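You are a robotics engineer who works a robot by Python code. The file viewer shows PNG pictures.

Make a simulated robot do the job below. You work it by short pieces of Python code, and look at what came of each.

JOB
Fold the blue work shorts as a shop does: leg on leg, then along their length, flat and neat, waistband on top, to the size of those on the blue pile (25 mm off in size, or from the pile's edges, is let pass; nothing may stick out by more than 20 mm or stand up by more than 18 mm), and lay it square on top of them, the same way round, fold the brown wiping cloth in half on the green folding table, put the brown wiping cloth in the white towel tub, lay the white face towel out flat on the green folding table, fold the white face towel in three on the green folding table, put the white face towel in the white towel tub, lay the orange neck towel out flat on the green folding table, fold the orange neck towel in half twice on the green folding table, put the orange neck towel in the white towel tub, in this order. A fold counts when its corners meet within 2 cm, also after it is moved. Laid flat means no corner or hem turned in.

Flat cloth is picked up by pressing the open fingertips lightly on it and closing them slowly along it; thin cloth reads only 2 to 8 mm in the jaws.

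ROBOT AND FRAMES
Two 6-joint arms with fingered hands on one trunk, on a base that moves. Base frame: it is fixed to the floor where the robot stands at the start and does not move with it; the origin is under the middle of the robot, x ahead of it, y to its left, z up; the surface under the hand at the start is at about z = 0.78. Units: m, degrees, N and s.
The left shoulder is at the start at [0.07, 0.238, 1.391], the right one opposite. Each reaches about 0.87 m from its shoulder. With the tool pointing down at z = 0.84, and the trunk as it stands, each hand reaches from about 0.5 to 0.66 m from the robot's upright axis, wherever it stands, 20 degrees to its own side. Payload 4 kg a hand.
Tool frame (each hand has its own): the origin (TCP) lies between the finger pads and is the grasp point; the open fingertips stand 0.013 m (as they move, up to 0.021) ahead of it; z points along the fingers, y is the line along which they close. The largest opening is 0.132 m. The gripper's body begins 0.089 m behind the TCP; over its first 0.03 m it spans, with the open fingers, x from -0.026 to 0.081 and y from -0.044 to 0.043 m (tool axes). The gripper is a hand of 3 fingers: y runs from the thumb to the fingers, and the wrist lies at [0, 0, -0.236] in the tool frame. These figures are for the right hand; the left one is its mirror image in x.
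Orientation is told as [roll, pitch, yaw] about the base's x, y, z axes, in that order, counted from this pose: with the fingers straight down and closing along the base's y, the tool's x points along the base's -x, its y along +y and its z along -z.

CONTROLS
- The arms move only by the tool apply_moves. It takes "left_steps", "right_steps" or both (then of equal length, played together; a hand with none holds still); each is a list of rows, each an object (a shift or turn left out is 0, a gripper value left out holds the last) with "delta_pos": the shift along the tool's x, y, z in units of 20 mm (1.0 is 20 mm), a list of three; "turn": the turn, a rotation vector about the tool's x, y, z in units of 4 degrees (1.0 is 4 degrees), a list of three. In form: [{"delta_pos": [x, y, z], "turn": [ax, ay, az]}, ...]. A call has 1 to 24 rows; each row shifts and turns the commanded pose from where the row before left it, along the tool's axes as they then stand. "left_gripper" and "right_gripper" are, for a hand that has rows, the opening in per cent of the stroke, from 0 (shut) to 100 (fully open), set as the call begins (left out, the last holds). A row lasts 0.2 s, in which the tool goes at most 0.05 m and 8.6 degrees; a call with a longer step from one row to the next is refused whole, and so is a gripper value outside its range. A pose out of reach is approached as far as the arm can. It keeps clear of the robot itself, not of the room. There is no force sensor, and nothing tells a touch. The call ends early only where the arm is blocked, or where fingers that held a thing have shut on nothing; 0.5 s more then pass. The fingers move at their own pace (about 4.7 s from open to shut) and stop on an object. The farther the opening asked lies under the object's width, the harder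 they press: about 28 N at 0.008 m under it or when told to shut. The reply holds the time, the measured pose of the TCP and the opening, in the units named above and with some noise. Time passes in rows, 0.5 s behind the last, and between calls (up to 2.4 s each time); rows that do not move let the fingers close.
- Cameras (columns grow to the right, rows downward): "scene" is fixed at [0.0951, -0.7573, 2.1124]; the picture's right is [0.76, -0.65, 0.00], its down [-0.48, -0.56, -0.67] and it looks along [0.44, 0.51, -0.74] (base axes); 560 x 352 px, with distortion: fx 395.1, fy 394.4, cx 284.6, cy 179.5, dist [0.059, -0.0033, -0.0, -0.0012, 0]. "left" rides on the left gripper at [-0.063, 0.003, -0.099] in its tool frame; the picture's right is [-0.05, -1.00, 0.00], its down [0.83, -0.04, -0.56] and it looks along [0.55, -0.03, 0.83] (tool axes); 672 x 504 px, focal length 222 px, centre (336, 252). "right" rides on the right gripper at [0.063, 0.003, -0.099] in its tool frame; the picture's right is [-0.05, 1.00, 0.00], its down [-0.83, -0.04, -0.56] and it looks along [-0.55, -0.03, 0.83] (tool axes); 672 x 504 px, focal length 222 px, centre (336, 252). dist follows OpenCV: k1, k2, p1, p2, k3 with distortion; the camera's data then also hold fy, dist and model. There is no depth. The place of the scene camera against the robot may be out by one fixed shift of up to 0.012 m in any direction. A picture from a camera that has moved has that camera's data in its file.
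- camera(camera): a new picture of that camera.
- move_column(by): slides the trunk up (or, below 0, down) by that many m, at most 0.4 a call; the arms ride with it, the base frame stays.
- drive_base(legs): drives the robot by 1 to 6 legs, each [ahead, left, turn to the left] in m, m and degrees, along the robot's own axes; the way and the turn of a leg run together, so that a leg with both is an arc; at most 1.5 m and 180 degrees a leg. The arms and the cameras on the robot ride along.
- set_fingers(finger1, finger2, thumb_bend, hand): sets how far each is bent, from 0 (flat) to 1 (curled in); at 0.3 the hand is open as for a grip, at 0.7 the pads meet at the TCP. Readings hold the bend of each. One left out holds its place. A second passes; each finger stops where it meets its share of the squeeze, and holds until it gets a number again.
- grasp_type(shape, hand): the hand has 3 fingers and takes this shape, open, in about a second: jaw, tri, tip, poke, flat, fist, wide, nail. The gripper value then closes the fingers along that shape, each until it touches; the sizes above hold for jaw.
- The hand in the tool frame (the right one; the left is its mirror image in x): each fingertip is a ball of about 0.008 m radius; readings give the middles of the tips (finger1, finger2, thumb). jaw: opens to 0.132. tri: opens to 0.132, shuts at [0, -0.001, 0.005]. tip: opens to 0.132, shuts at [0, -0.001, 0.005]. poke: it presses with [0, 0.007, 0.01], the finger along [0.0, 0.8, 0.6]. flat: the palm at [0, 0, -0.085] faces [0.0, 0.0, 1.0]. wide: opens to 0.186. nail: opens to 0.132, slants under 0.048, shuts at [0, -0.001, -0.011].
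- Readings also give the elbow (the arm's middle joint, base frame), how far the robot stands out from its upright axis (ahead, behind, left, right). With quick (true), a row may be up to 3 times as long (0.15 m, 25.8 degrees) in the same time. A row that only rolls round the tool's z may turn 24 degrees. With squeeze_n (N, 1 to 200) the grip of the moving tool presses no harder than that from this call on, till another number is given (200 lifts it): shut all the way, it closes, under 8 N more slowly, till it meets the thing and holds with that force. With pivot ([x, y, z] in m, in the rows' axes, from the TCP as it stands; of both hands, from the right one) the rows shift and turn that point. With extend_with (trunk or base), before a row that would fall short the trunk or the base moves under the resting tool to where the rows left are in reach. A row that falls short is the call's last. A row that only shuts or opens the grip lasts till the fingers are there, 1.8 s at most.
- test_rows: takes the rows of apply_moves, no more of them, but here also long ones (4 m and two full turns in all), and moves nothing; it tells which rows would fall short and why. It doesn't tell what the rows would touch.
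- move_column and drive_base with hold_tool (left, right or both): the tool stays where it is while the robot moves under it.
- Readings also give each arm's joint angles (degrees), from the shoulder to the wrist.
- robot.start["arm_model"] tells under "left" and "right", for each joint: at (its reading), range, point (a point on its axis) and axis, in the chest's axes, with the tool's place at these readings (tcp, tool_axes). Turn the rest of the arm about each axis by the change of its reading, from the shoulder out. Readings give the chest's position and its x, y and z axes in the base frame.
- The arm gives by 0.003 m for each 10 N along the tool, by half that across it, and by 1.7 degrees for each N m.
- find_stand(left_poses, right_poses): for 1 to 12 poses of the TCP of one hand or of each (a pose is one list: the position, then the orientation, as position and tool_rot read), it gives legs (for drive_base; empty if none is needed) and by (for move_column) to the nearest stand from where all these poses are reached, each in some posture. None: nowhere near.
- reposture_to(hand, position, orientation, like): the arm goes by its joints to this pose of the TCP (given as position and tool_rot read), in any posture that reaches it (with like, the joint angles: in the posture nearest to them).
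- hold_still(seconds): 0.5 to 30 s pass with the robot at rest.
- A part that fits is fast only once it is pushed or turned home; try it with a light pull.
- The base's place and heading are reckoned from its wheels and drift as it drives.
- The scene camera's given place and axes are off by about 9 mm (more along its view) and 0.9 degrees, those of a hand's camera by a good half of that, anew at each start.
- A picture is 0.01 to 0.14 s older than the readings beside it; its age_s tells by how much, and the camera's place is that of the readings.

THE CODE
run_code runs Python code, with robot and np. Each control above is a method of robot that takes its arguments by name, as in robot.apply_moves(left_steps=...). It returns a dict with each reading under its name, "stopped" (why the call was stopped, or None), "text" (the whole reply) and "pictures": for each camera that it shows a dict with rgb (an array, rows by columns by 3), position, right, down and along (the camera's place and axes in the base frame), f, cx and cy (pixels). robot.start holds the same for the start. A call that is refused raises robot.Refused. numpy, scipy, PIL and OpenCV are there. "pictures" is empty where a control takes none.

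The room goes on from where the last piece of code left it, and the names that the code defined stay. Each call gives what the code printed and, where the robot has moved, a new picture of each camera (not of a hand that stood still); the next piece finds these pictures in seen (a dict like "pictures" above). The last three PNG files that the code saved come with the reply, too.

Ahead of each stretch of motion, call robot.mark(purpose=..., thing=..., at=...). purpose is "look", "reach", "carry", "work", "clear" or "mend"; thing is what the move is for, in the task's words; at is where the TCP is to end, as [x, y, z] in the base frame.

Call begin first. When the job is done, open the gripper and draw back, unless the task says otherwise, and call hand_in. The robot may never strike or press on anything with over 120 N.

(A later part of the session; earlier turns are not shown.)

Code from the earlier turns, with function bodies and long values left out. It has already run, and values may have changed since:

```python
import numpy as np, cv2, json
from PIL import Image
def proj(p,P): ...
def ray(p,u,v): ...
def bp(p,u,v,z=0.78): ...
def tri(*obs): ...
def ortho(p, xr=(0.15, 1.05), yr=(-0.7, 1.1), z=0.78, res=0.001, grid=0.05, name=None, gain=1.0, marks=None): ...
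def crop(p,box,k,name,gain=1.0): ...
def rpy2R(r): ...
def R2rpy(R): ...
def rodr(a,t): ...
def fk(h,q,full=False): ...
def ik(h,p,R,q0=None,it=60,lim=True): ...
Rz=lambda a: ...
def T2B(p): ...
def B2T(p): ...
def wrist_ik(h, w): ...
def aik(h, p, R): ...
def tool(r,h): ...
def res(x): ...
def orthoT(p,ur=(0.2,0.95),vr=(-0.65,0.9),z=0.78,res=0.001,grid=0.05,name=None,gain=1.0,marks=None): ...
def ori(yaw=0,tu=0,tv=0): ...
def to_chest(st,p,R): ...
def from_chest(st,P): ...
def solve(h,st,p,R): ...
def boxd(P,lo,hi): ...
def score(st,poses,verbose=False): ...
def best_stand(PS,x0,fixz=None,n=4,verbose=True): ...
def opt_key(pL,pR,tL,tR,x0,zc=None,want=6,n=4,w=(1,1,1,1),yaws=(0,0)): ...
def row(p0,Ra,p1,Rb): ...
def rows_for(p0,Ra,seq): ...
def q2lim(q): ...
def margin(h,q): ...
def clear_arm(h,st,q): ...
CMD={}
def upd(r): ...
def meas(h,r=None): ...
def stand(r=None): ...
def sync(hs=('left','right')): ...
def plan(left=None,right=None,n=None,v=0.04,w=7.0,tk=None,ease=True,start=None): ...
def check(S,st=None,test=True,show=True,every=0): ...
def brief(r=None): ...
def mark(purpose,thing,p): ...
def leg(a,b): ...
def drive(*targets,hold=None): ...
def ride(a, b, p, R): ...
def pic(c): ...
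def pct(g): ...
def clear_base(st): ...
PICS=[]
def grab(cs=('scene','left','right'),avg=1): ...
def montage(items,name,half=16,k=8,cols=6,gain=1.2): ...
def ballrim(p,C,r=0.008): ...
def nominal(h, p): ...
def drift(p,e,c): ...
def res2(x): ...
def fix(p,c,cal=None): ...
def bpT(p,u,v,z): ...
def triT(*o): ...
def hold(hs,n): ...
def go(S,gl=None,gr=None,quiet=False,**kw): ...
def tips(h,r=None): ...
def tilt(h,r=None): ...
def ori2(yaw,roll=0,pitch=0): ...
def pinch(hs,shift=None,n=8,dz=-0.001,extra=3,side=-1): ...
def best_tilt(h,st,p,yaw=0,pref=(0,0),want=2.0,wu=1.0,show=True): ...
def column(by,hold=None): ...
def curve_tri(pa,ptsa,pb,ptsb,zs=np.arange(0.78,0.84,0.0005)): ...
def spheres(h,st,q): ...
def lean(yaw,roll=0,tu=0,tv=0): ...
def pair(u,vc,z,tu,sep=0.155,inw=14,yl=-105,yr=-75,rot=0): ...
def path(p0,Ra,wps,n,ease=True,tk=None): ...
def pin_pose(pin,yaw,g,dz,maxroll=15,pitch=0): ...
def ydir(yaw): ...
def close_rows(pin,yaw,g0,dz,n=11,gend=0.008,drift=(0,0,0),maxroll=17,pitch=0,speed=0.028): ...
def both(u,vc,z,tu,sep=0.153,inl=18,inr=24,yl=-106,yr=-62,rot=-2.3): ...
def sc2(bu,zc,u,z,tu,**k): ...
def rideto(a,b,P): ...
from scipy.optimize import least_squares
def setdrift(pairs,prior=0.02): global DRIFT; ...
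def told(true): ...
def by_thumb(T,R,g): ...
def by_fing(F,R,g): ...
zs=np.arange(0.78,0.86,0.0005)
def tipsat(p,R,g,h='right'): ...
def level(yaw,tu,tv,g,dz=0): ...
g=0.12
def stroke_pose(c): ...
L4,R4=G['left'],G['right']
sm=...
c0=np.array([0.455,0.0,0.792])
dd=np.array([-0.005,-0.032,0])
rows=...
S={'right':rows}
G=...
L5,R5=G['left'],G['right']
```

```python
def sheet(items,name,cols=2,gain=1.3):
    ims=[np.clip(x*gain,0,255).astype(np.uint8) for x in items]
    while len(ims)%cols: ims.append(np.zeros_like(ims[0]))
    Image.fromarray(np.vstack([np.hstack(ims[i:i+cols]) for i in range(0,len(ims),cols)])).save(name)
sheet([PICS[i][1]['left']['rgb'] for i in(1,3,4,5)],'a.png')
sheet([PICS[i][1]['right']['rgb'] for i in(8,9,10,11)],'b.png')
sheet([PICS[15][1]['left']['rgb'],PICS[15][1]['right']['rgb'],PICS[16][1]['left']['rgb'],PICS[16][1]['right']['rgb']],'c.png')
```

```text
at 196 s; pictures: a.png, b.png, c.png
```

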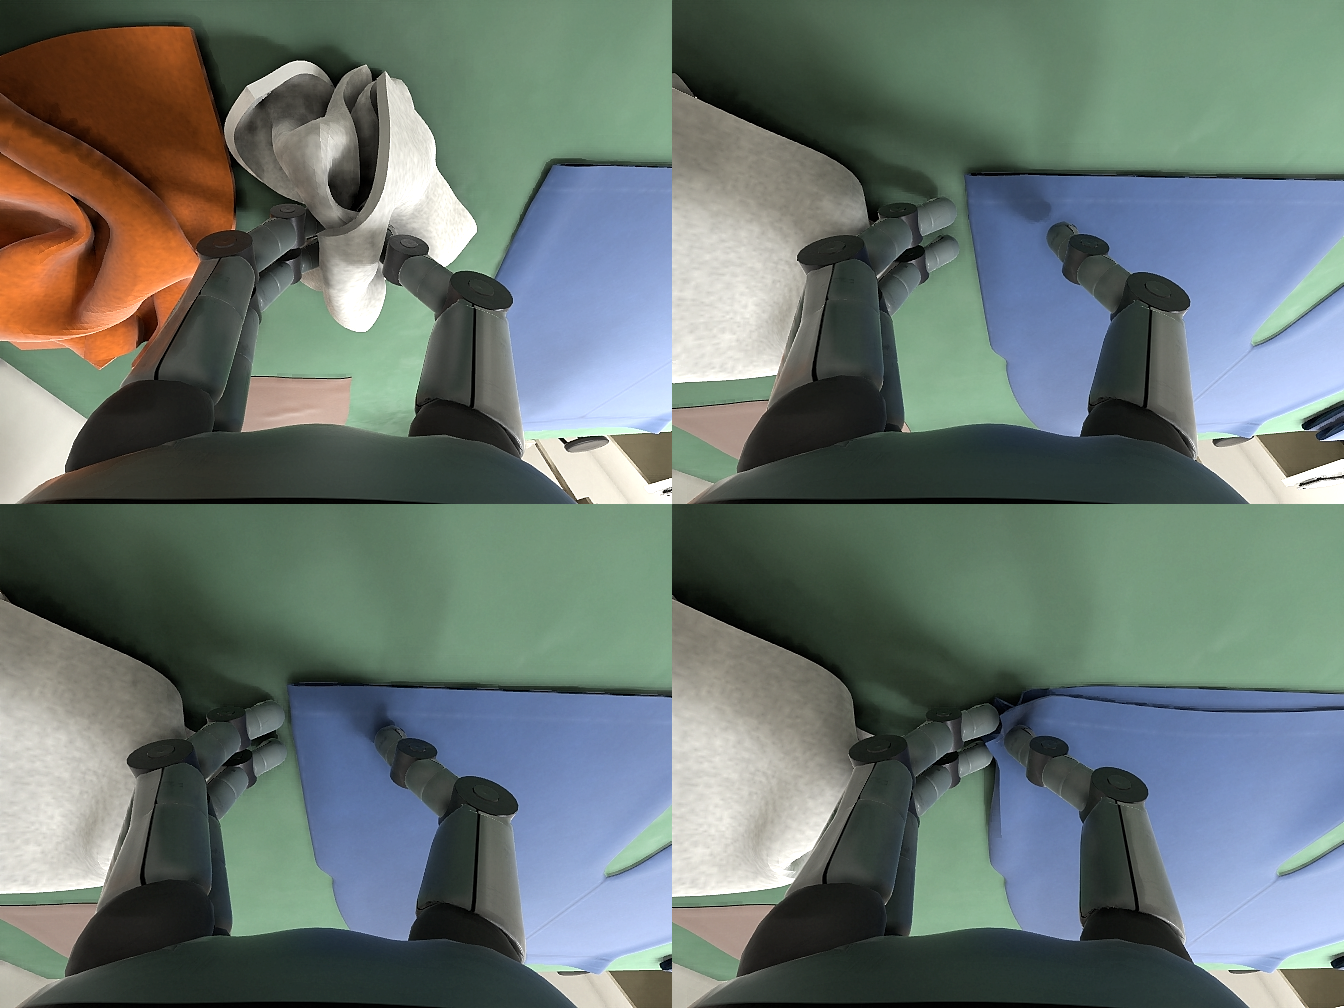

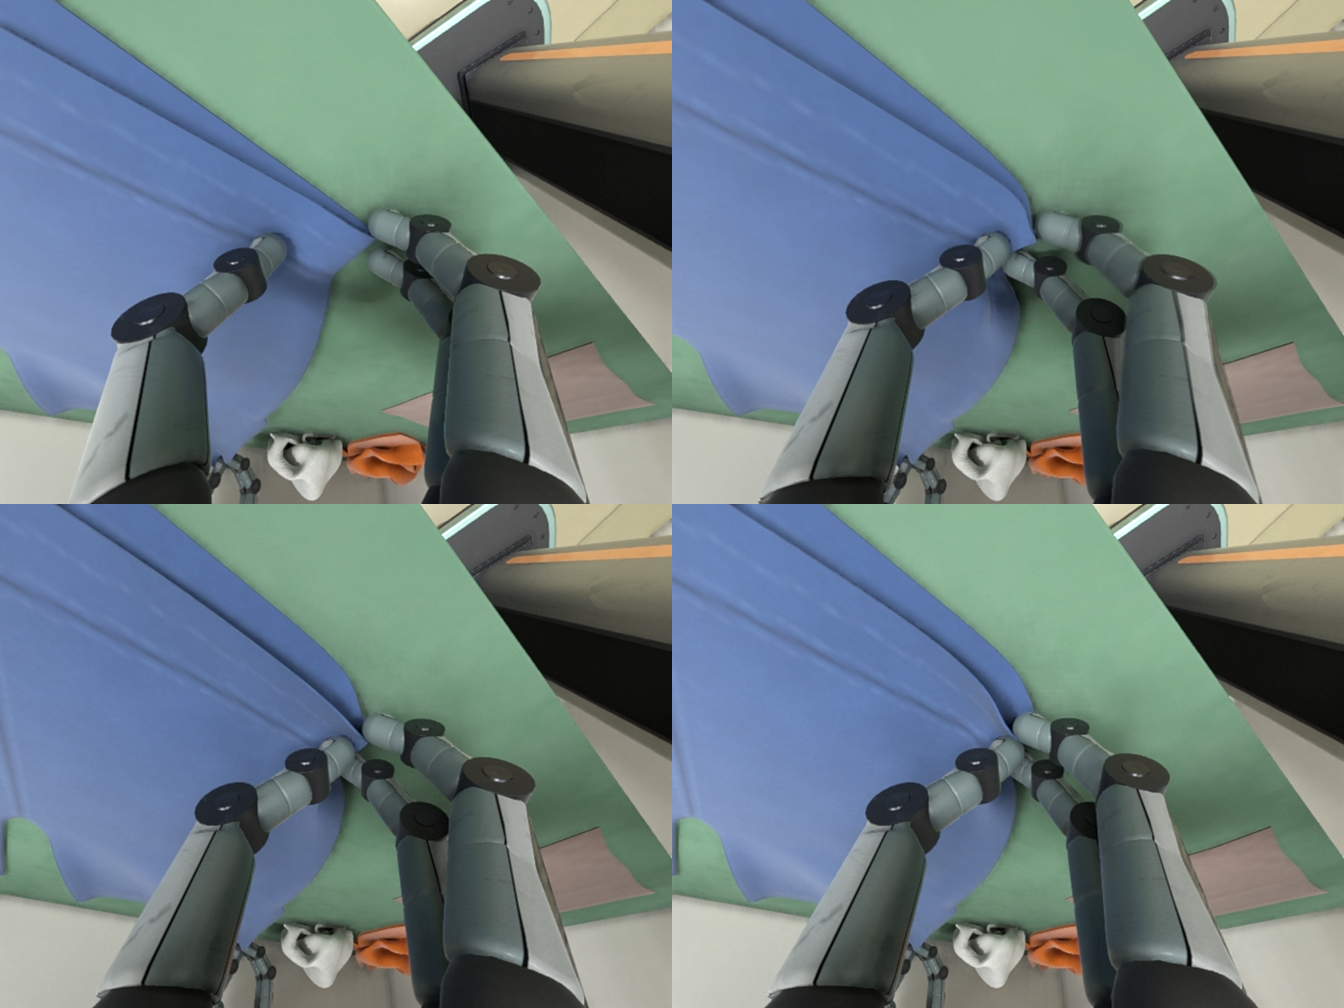

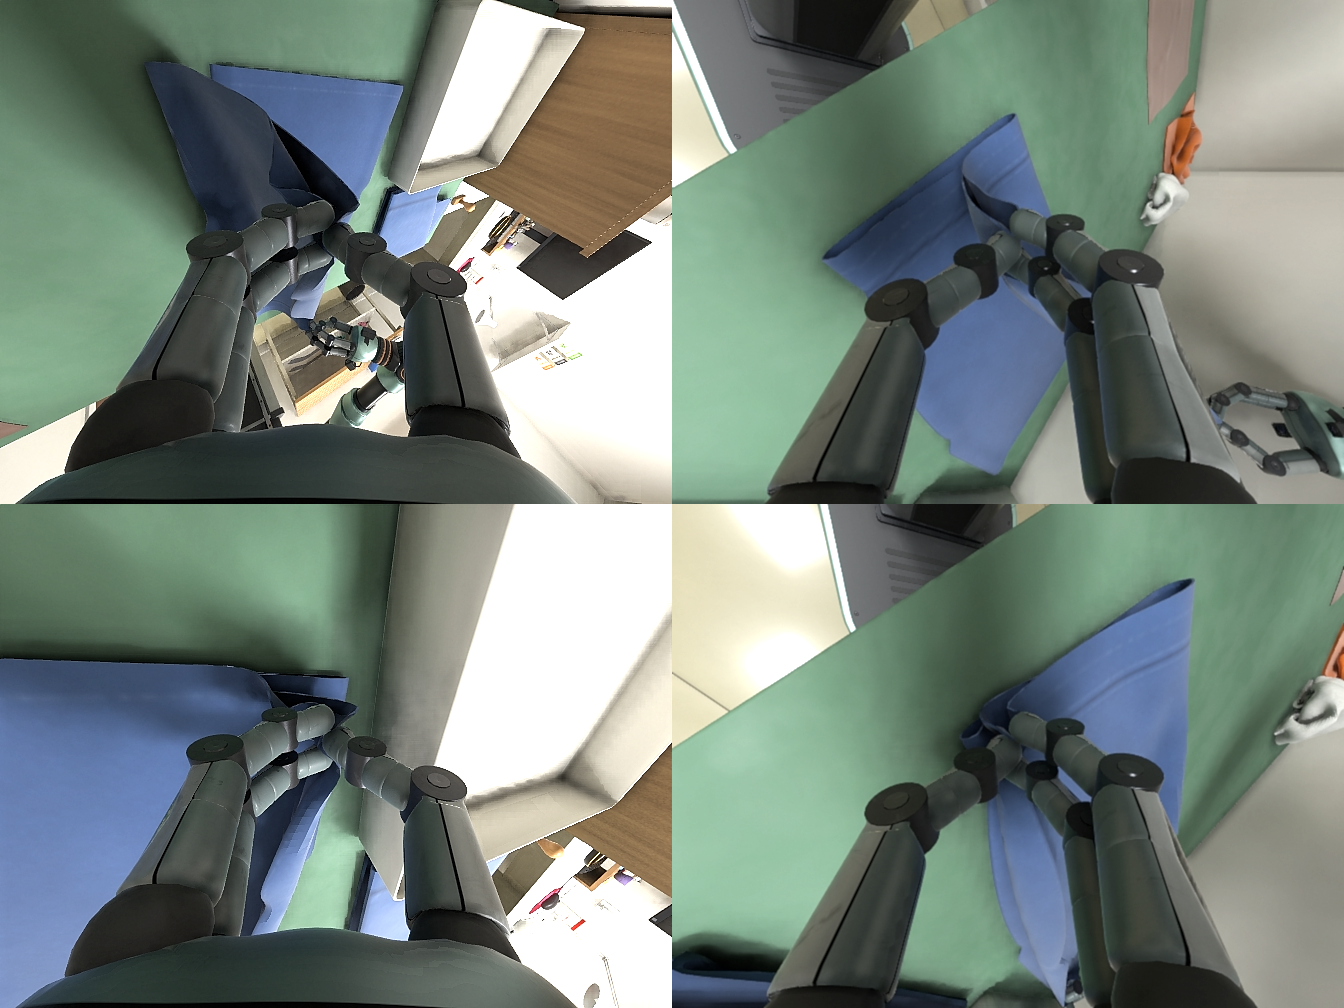

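```python
RsL=level(-88,0,-42,g)
t=tipsat(np.zeros(3),RsL,g); lo=t[:2][t[:2,2].argmin()]; midL=(lo+t[2])/2
def spL(c): return np.asarray(c,float)-midL,RsL
c0=np.array([0.468,0.125,0.792]); print(tipsat(*spL(c0),g).round(3))
S=plan(left=[(np.array([0.56,0.19,0.885]),ori(-58,4,-27)),spL(c0+[0.004,0.006,0.05]),spL(c0+[0,0,0.012])],w=8.3,v=0.035)
S['left']+=[spL(c0+[0,0,0.003]),spL(c0)]+[spL(c0+[0.001,0.03*f,0]) for f in(0.15,0.4,0.65,0.88,1.0)]
if check(S,every=4):
    mark('mend','blue work shorts',S['left'][-1][0])
    r=go(S,gl=pct(g))
    G=grab(avg=3)
    crop(G['left'],(0,0,672,380),2,'a.png',1.2)
    crop(G['right'],(0,0,672,380),2,'b.png',1.6)
    print(tips('left'))
```

```text
[[0.535 0.136 0.792]
 [0.536 0.118 0.808]
 [0.401 0.114 0.792]]
0 left [0.652 0.21  0.89 ] [  38.   -6.   75.    6. -105.   67.]
4 left [0.583 0.197 0.887] [  27.   -2.   91.   23. -111.   50.]
8 left [0.494 0.15  0.869] [   8.   -3.  109.   35. -106.   27.]
12 left [0.468 0.124 0.811] [  0.  -4. 105.  37. -96.  11.]
16 left [0.469 0.136 0.799] [  0.  -2. 103.  40. -94.  10.]
19 left [0.469 0.154 0.799] [  0.   2. 103.  44. -93.  11.]
rows 20 tight: {'left j2': (5.315, 12), 'left j5': (3.325, 5)}
every row is in reach
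left at [0.4684 0.1534 0.8003] off cmd mm [-0.7 -0.2  0.9] gap 0.1197 bend [0.34, 0.34, 0.34] q [-0.3, 2.2, 0.0, 103.8, 44.0, -93.3, 11.1]
right at [ 0.4507 -0.0334  0.8387] off cmd mm [ 0.5 -0.5 -0.7] gap 0.1197 bend [0.34, 0.33, 0.34] q [-5.1, 5.4, 0.0, 114.4, 48.6, -92.8, 19.4]
stand [0.029 0.058 0.7   1.251] clock 200.4 stopped None
[[0.5353 0.1482 0.808 ]
 [0.5364 0.1661 0.7934]
 [0.4006 0.1439 0.7935]]
at 200 s; pictures: scene, left, a.png, b.png
```

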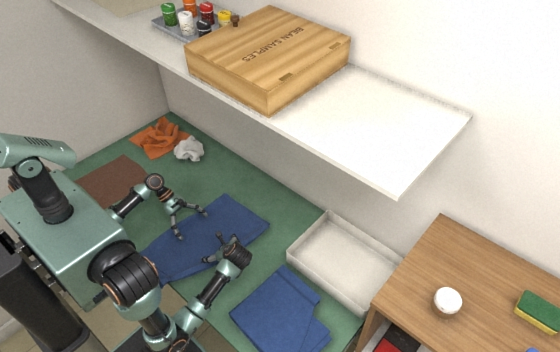

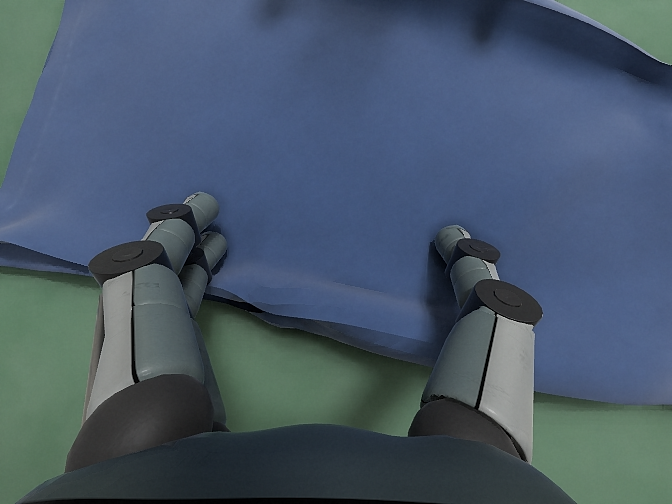

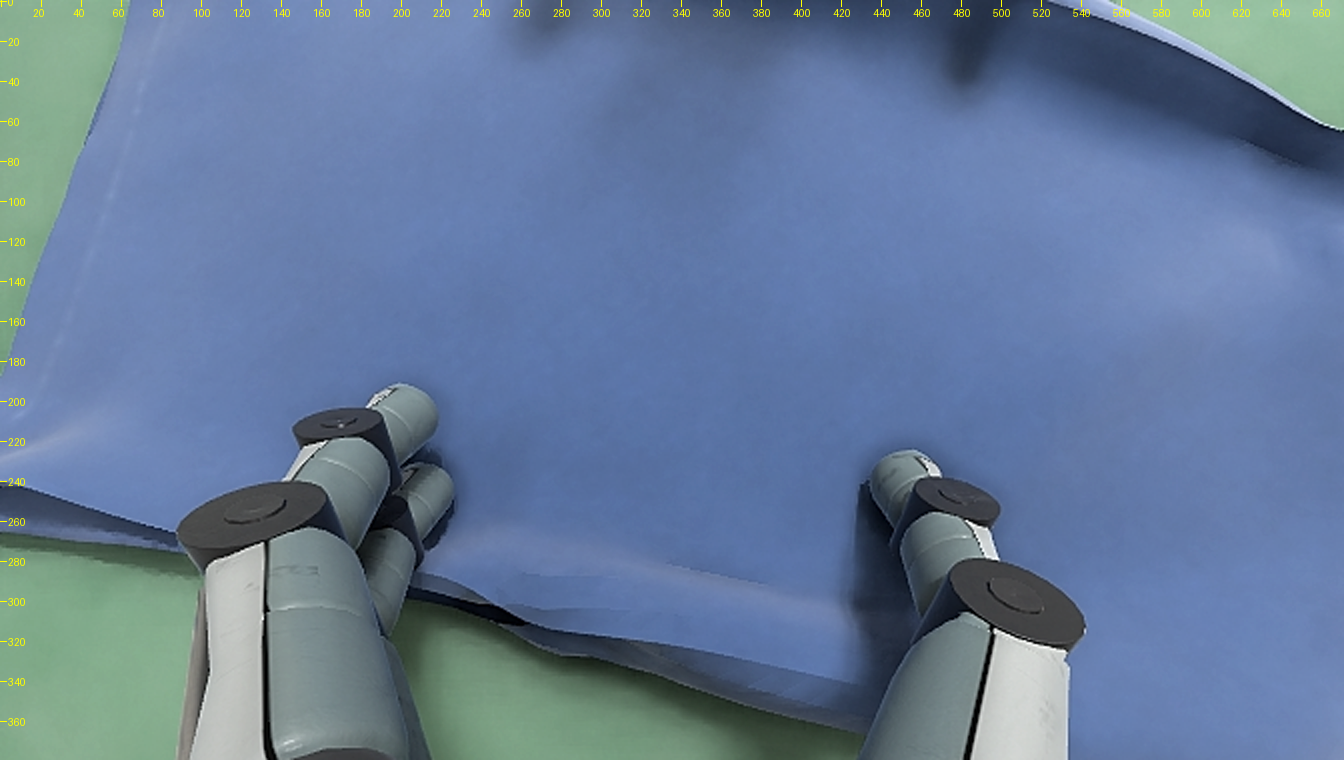

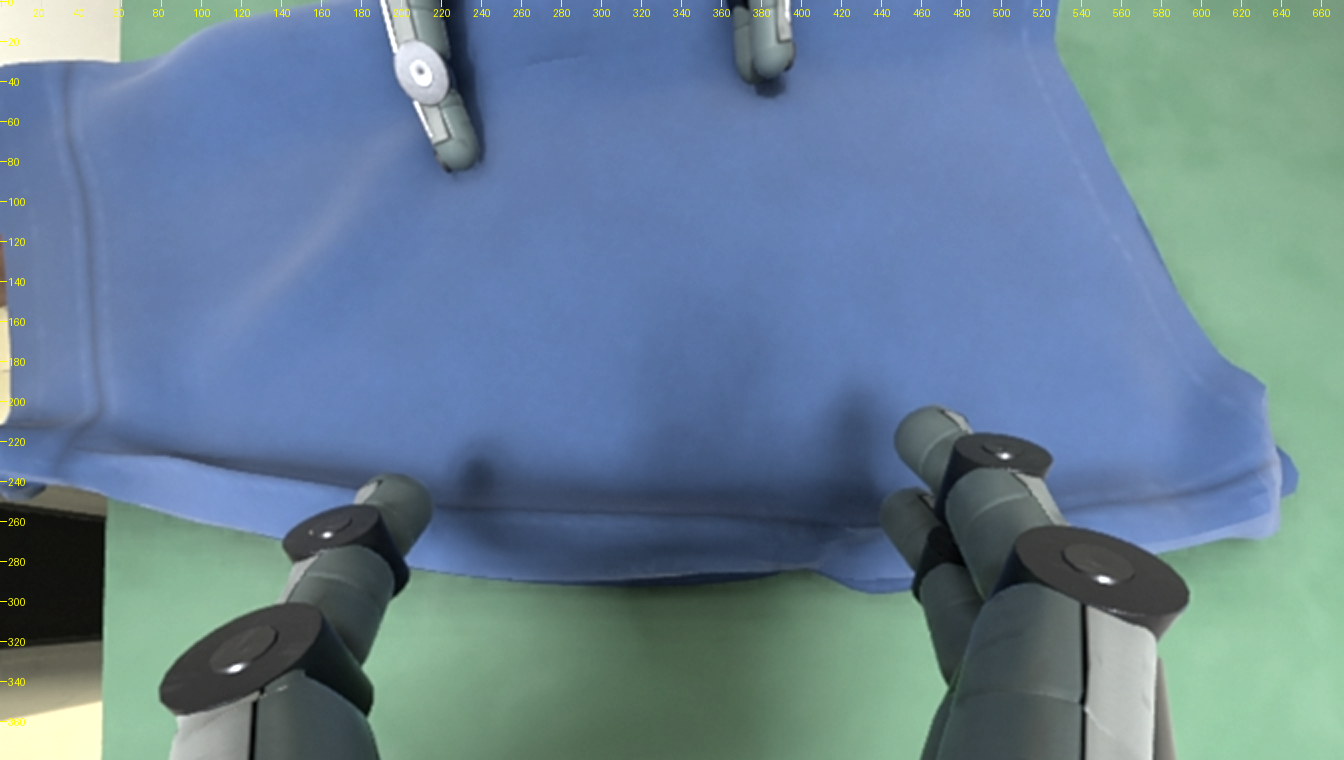

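```python
L6,R6=G['left'],G['right']
print(curve_tri(R6,[(50,224),(90,228),(130,236),(160,242)],L6,[(525,0),(560,10),(600,27),(635,48),(655,60),(671,65)],zs))
for z in(0.80,0.812): print([bpT(R6,*uv,z).round(3).tolist() for uv in[(130,236),(230,253),(300,257),(400,261),(440,262),(540,253),(600,245),(635,232)]])
print([bpT(R6,*uv,0.79).round(3).tolist() for uv in[(55,247),(100,260),(210,284),(300,289),(400,285),(450,291),(580,273),(635,267)]])
crop(G['scene'],(130,180,290,300),7,'b.png',1.6)
print(tips('right'))
```

```text
[[ 0.2697  0.0306  0.803  41.6984]
 [ 0.2935  0.0235  0.801   0.3033]
 [ 0.3213  0.0115  0.803   0.3749]
 [ 0.3412  0.0029  0.804   0.1091]]
[[0.319, 0.013, 0.8], [0.384, -0.013, 0.8], [0.43, -0.025, 0.8], [0.497, -0.042, 0.8], [0.523, -0.048, 0.8], [0.595, -0.056, 0.8], [0.639, -0.06, 0.8], [0.669, -0.056, 0.8]]
[[0.329, 0.007, 0.812], [0.389, -0.016, 0.812], [0.431, -0.027, 0.812], [0.493, -0.043, 0.812], [0.517, -0.049, 0.812], [0.583, -0.056, 0.812], [0.624, -0.059, 0.812], [0.651, -0.056, 0.812]]
[[0.258, 0.02, 0.79], [0.289, 0.004, 0.79], [0.363, -0.029, 0.79], [0.425, -0.046, 0.79], [0.495, -0.058, 0.79], [0.53, -0.069, 0.79], [0.628, -0.076, 0.79], [0.671, -0.081, 0.79]]
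[[ 0.5198 -0.0328  0.8486]
 [ 0.5188 -0.0496  0.8314]
 [ 0.384  -0.02    0.8316]]
at 200 s; pictures: b.png
```

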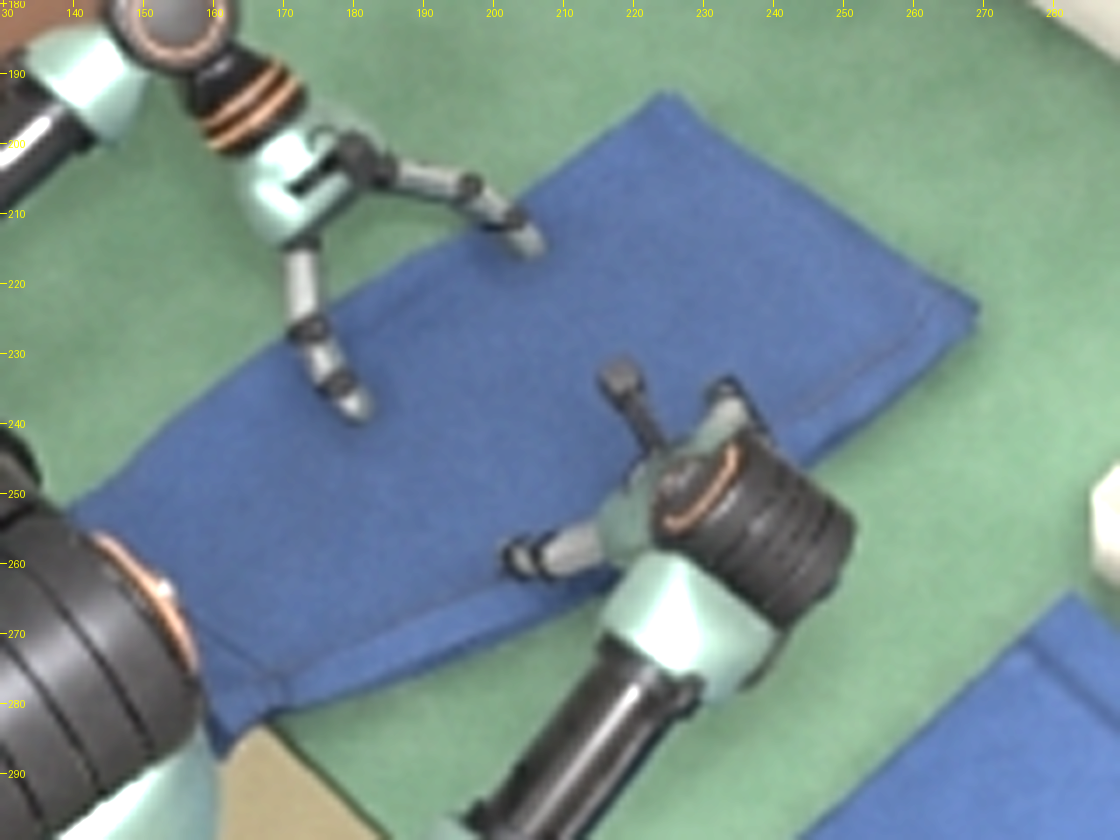

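```python
c1=np.array([0.453,-0.034,0.7905])
rowsR=[stroke_pose(c1+[0,0,dz]) for dz in(0.025,0.010,0.002,0,0,0,0.006,0.022,0.04,0.05)]
cL=c0+[0.001,0.03,0]
rowsL=[spL(cL+[0,0,dz]) for dz in(0,0,0,0,0,0,0.006,0.022,0.045,0.06)]
S={'left':rowsL,'right':rowsR}
if check(S):
    mark('work','blue work shorts',rowsR[3][0])
    r=go(S)
    G=grab(avg=3)
    crop(G['left'],(0,0,672,380),2,'a.png',1.2)
    crop(G['right'],(0,0,672,380),2,'b.png',1.6)
```

```text
rows 10 tight: {'left j2': (11.741, 0)}
every row is in reach
left at [0.4683 0.1542 0.8577] off cmd mm [-0.8  0.6 -1.7] gap 0.1194 bend [0.34, 0.33, 0.34] q [2.0, 2.5, 0.0, 112.1, 45.0, -100.9, 18.3]
right at [ 0.4534 -0.0327  0.8469] off cmd mm [ 0.2  0.3 -1. ] gap 0.1194 bend [0.34, 0.33, 0.34] q [-4.2, 5.4, 0.0, 115.2, 48.7, -93.9, 20.6]
stand [0.029 0.059 0.7   1.251] clock 203.4 stopped None
at 203 s; pictures: scene, right, left, a.png, b.png
```

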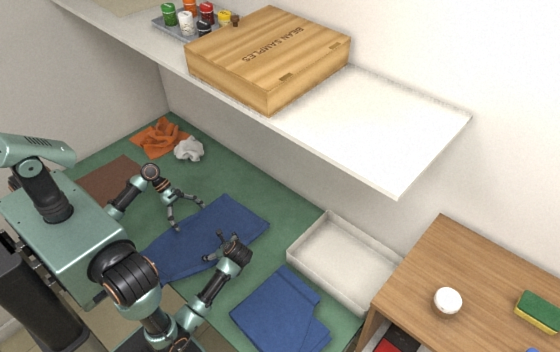

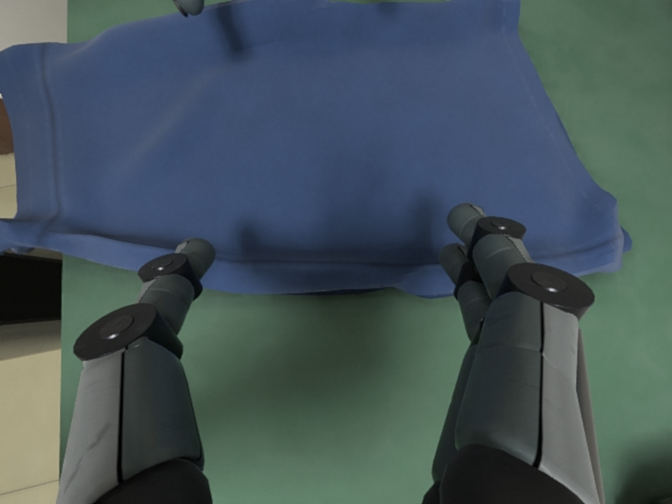

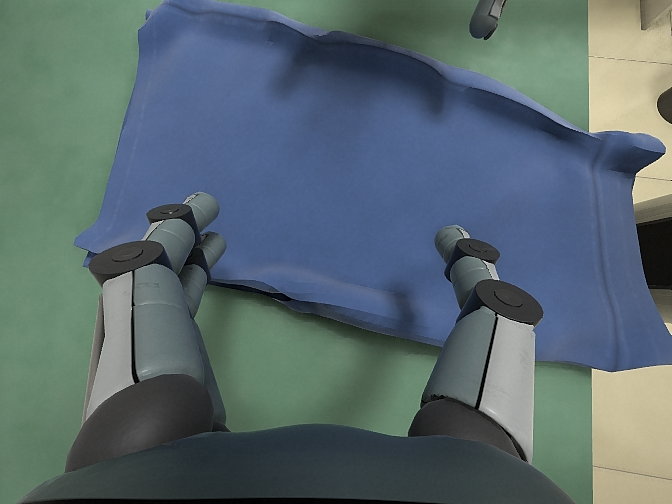

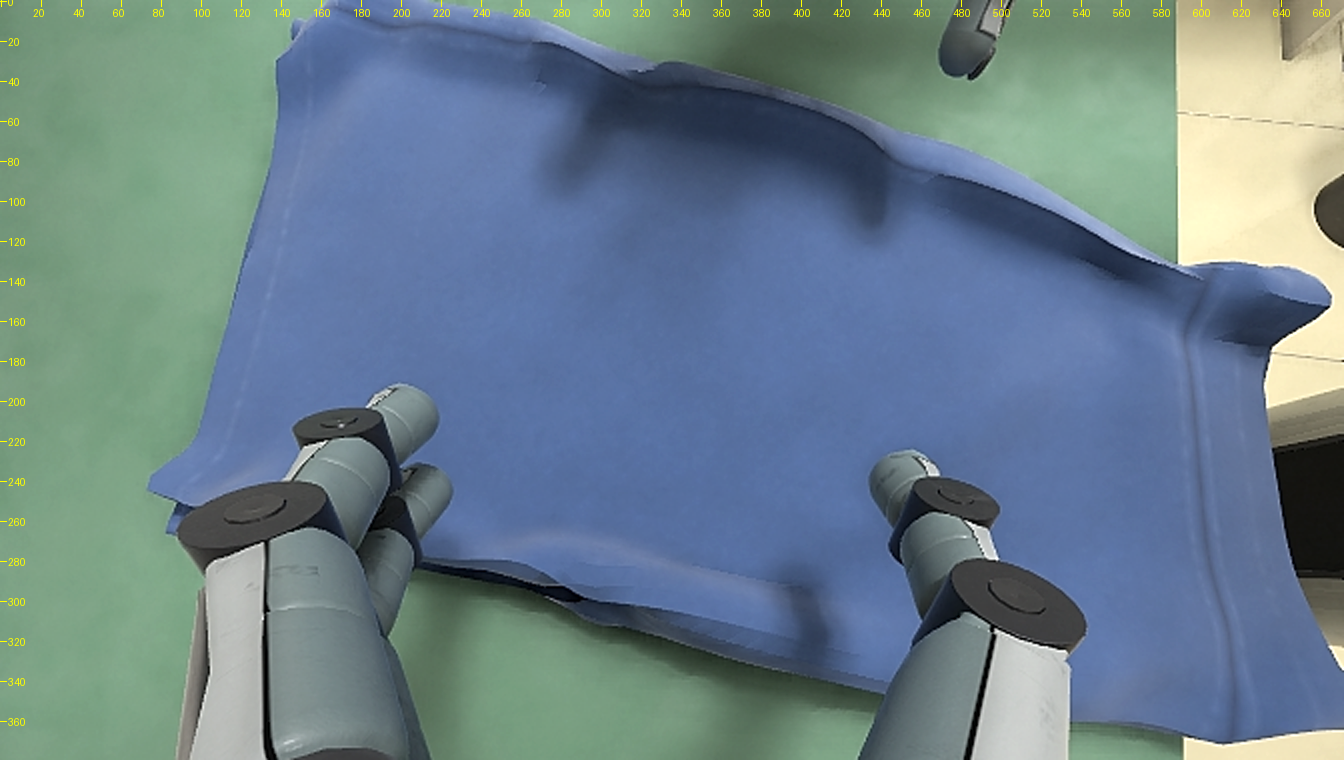

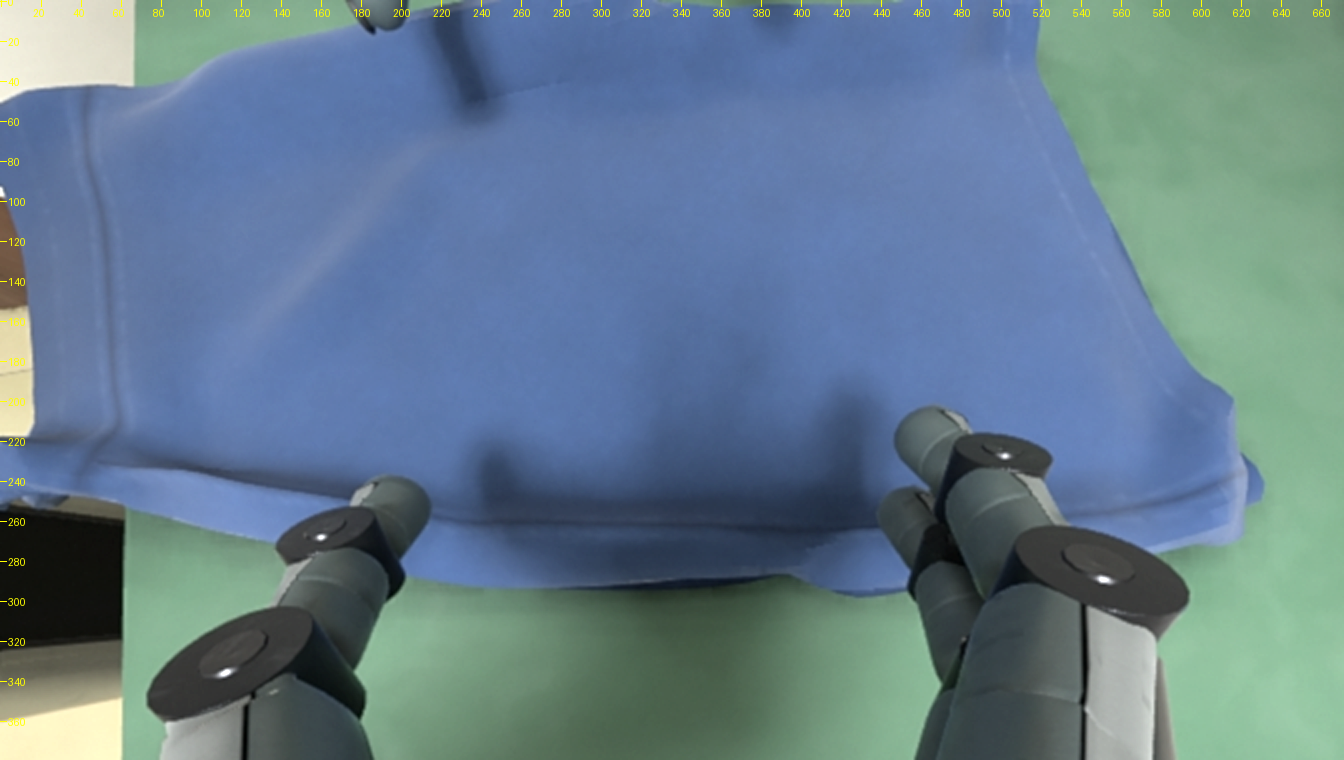

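```python
L7,R7=G['left'],G['right']
sL=[(185,12),(215,10),(245,17),(272,21),(300,35),(322,43),(350,42),(385,48),(420,62),(445,80),(462,88),(480,88),(520,102),(560,122),(600,139)]
print(curve_tri(R7,[(55,231),(90,233),(130,240),(170,247),(220,257),(250,261),(290,261),(340,260),(390,262),(430,262),(540,256),(580,252),(610,241)],L7,sL,zs))
print('up inner corner',bpT(L7,73,243,0.805).round(3),'low',bpT(L7,83,265,0.795).round(3))
print('up inner',triT((L7,73,243),(G['scene'],225,193)))
print('crotch',curve_tri(L7,[(240,281),(280,291),(320,299),(360,308),(400,320)],L4,[(392,290),(400,305),(401,320),(398,335),(408,350),(413,370),(412,385)],zs))
print('waist R', bpT(L7,663,150,0.80).round(3),bpT(R7,2,218,0.8).round(3))
print([bpT(R7,*uv,0.795).round(3).tolist() for uv in[(520,5),(519,38),(560,120),(597,186),(615,199),(622,228),(619,268),(631,245)]])
```

```text
[[ 0.2649  0.0307  0.802   1.6951]
 [ 0.2899  0.0238  0.803   0.6199]
 [ 0.3174  0.0128  0.8035  0.5854]
 [ 0.3443  0.0021  0.8035  0.6341]
 [ 0.3742 -0.01    0.796   0.2741]
 [ 0.3953 -0.0175  0.7965  0.4447]
 [ 0.425  -0.0248  0.804   0.1203]
 [ 0.4593 -0.0315  0.806   0.3104]
 [ 0.495  -0.0393  0.7995  0.2624]
 [ 0.5248 -0.0451  0.797   0.3702]
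 [ 0.6027 -0.0575  0.802   0.1536]
 [ 0.6378 -0.0609  0.798   0.4192]
 [ 0.6562 -0.0575  0.804  16.3653]]
up inner corner [0.677 0.176 0.805] low [0.675 0.193 0.795]
up inner (array([0.6759, 0.1772, 0.8074]), array([0.0015, 0.0015]))
crotch [[0.5241 0.1851 0.8325 0.167 ]
 [0.4958 0.1872 0.838  0.1089]
 [0.4709 0.1885 0.837  0.0689]
 [0.4457 0.1907 0.8315 0.1212]
 [0.4182 0.1952 0.824  0.0637]]
waist R [0.215 0.033 0.8  ] [0.225 0.049 0.8  ]
[[0.685, 0.181, 0.795], [0.67, 0.143, 0.795], [0.673, 0.052, 0.795], [0.678, -0.013, 0.795], [0.688, -0.026, 0.795], [0.682, -0.05, 0.795], [0.666, -0.079, 0.795], [0.683, -0.064, 0.795]]
at 203 s; pictures: none, as the robot has not moved
```

```python
def ray_at_v(p,u,v,vv):
    a=bpT(p,u,v,0.78);b=bpT(p,u,v,0.88); t=(vv-a[1])/(b[1]-a[1]); return (a+t*(b-a)).round(4)
crop(G['scene'],(150,185,240,255),12,'a.png',1.7)
crop(R7,(160,0,540,70),3.5,'b.png',1.7)
crop(L7,(200,240,460,360),5,'c.png',1.3)
for uv in[(240,281),(280,291),(320,299),(360,308),(400,320),(320,314),(400,338)]: print(uv,[bpT(L7,*uv,z).round(3).tolist() for z in(0.79,0.82)])
for uv in[(200,12),(260,3),(330,2),(400,3)]: print(uv,[ray_at_v(R7,*uv,vv).tolist() for vv in(0.17,0.19)])
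for uv in[(176,224),(187,217),(197,213),(210,203)]: print(uv,[ray_at_v(G['scene'],*uv,vv).tolist() for vv in(0.17,0.19)])
```

```text
(240, 281) [[0.543, 0.187, 0.79], [0.53, 0.186, 0.82]]
(280, 291) [[0.509, 0.191, 0.79], [0.501, 0.189, 0.82]]
(320, 299) [[0.475, 0.192, 0.79], [0.472, 0.19, 0.82]]
(360, 308) [[0.442, 0.195, 0.79], [0.445, 0.192, 0.82]]
(400, 320) [[0.409, 0.199, 0.79], [0.417, 0.196, 0.82]]
(320, 314) [[0.473, 0.204, 0.79], [0.471, 0.2, 0.82]]
(400, 338) [[0.408, 0.213, 0.79], [0.416, 0.207, 0.82]]
(200, 12) [[0.3944, 0.17, 0.8279], [0.3896, 0.19, 0.8163]]
(260, 3) [[0.4395, 0.17, 0.8285], [0.4387, 0.19, 0.8169]]
(330, 2) [[0.4936, 0.17, 0.8235], [0.4976, 0.19, 0.8115]]
(400, 3) [[0.5534, 0.17, 0.8167], [0.5628, 0.19, 0.8041]]
(176, 224) [[0.4159, 0.17, 0.8559], [0.4249, 0.19, 0.8287]]
(187, 217) [[0.4688, 0.17, 0.8487], [0.4789, 0.19, 0.8213]]
(197, 213) [[0.5162, 0.17, 0.8287], [0.5274, 0.19, 0.8009]]
(210, 203) [[0.5867, 0.17, 0.8287], [0.5993, 0.19, 0.8009]]
at 203 s; pictures: a.png, b.png, c.png
```

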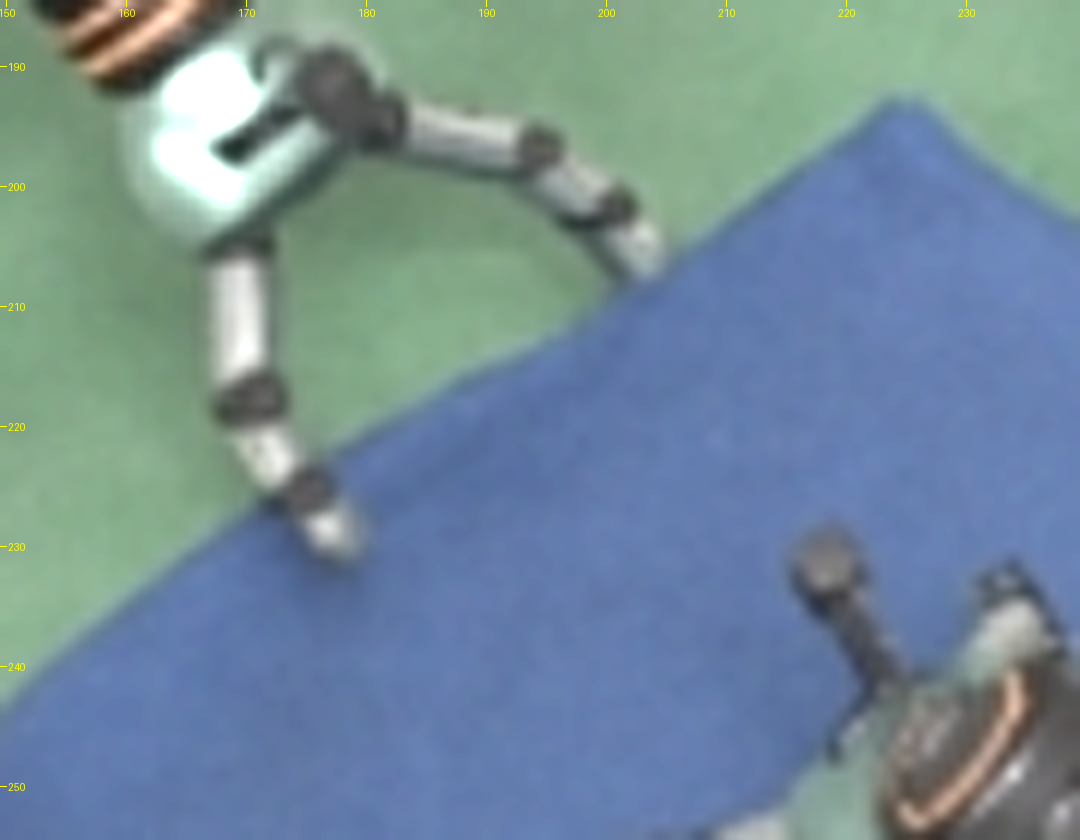

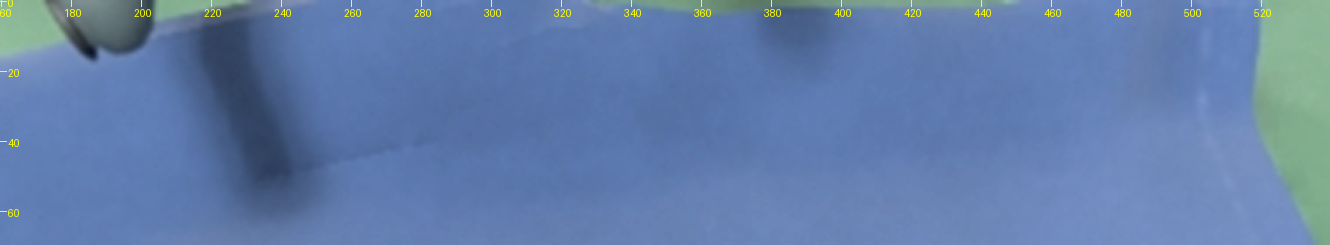

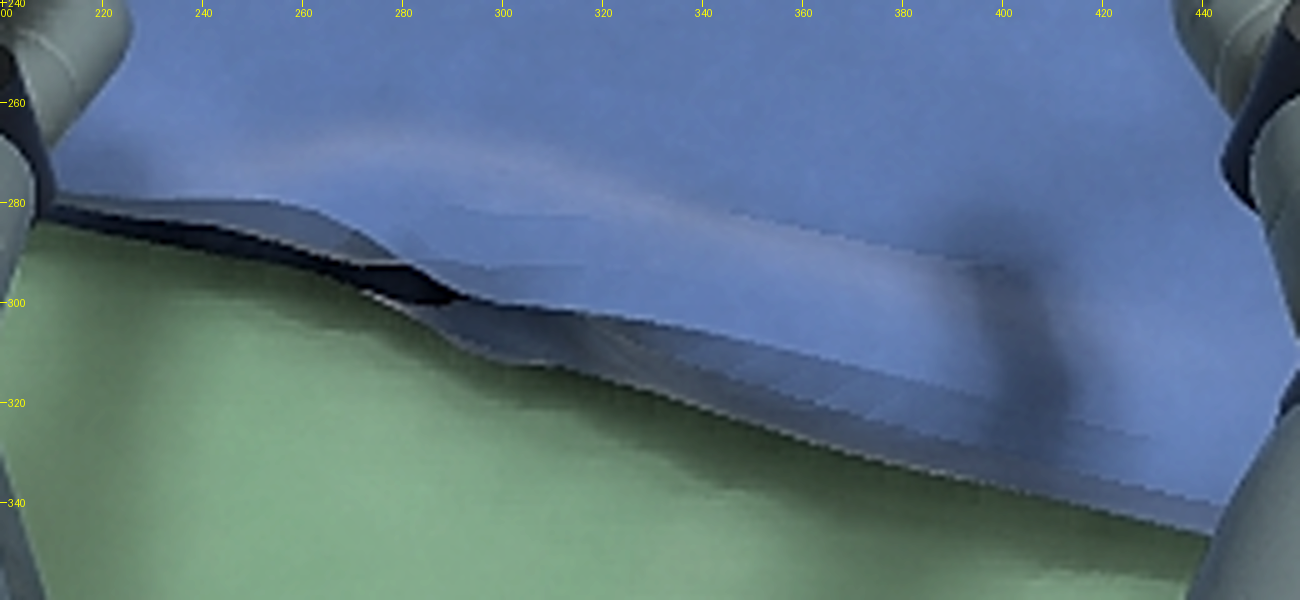

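```python
def two_pts(Fp,Tp,tv,g=0.12,tu=0):
    """lowest finger at Fp and thumb toward Tp (heights as given), hand leaning by tv"""
    Fp=np.asarray(Fp,float);Tp=np.asarray(Tp,float)
    def f(x):
        R=lean(x[0],x[1],tu,tv); t=tipsat(np.zeros(3),R,g); lo=t[:2][t[:2,2].argmin()]; d=lo-t[2]; w=Fp-Tp
        return [d[2]-w[2],(d[0]*w[1]-d[1]*w[0])/np.linalg.norm(w[:2])]
    y0=np.degrees(np.arctan2(*(Fp-Tp)[[1,0]]))-90
    x=least_squares(f,[y0,0]).x; R=lean(x[0],x[1],tu,tv); t=tipsat(np.zeros(3),R,g); lo=t[:2][t[:2,2].argmin()]
    return Fp-lo,R
def taps(Ps,hover=0.034,pre=2):
    rows=[]
    for p,R in Ps:
        rows+=[(p+[0,0,hover],R),(p+[0,0,0.014],R),(p+[0,0,0.002],R),(p,R),(p,R),(p+[0,0,0.012],R),(p+[0,0,hover],R)]
    return rows
zp=0.7905
PL=[two_pts([0.492,0.180,zp],[0.36,0.196,zp],-40),two_pts([0.562,0.177,zp],[0.427,0.186,zp],-36)]
PR=[two_pts([0.452,-0.030,zp],[0.32,0.012,zp],47),two_pts([0.59,-0.056,zp],[0.455,-0.031,zp],38)]
def chain(h,Ps,hover=0.034,start=None,nmove=3):
    cur=start or CMD[h]; rows=[]
    for p,R in Ps:
        rows+=path(*cur,[(p+[0,0,hover],R)],nmove,True,None)
        rows+=[(p+[0,0,0.014],R),(p+[0,0,0.002],R),(p,R),(p,R),(p+[0,0,0.012],R),(p+[0,0,hover],R)]; cur=rows[-1]
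    return rows
S={'left':chain('left',PL),'right':chain('right',PR)}
print([max(np.linalg.norm(r['turn'])*4 for r in rows_for(*CMD[h],S[h])) for h in S])
if check(S):
    mark('work','blue work shorts',PL[-1][0])
    r=go(S)
    G=grab(avg=3)
    crop(G['left'],(0,0,672,380),2,'a.png',1.2)
    crop(G['right'],(0,0,672,380),2,'b.png',1.6)
```

```text
[np.float64(7.348756554396958), np.float64(4.963023802648547)]
rows 18 tight: {'left j5': (6.851, 9), 'right j2': (7.461, 2)}
every row is in reach
Traceback (most recent call last):
  File "code117", line 28, in <module>
    r=go(S)
  File "code27", line 9, in go
    r=upd(robot.apply_moves(**a,**kw)); LOG.append(r)
          ~~~~~~~~~~~~~~~~~^^^^^^^^^^
Refused: row 11 steps farther than a row can; nothing moved
at 203 s; pictures: scene
```

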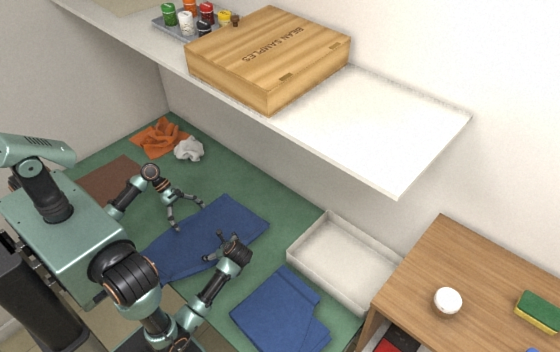

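```python
S={'left':chain('left',PL,nmove=4),'right':chain('right',PR,nmove=4)}
def steps(S): return {h:(round(max(np.linalg.norm(r['delta_pos'])*0.02 for r in rows_for(*CMD[h],S[h])),3),round(max(np.linalg.norm(r['turn'])*4 for r in rows_for(*CMD[h],S[h])),1)) for h in S}
print(steps(S))
if check(S):
    r=go(S)
    G=grab(avg=3)
    crop(G['left'],(0,0,672,380),2,'a.png',1.2)
    crop(G['right'],(0,0,672,380),2,'b.png',1.6)
```

```text
{'left': (np.float64(0.022), np.float64(5.3)), 'right': (np.float64(0.044), np.float64(3.6))}
rows 20 tight: {'left j5': (6.775, 11), 'right j2': (7.461, 3)}
every row is in reach
left at [0.4931 0.1797 0.8301] off cmd mm [-0.6  0.4 -1.6] gap 0.1197 bend [0.34, 0.34, 0.34] q [11.7, 3.1, 0.0, 98.2, 41.0, -107.9, 3.7]
right at [ 0.5236 -0.0412  0.8308] off cmd mm [ 0.4  0.4 -1. ] gap 0.12 bend [0.34, 0.34, 0.34] q [9.8, 2.0, 0.0, 99.8, 39.7, -98.2, 15.7]
stand [0.03  0.059 0.7   1.251] clock 208.0 stopped None
at 208 s; pictures: scene, right, left, a.png, b.png
```

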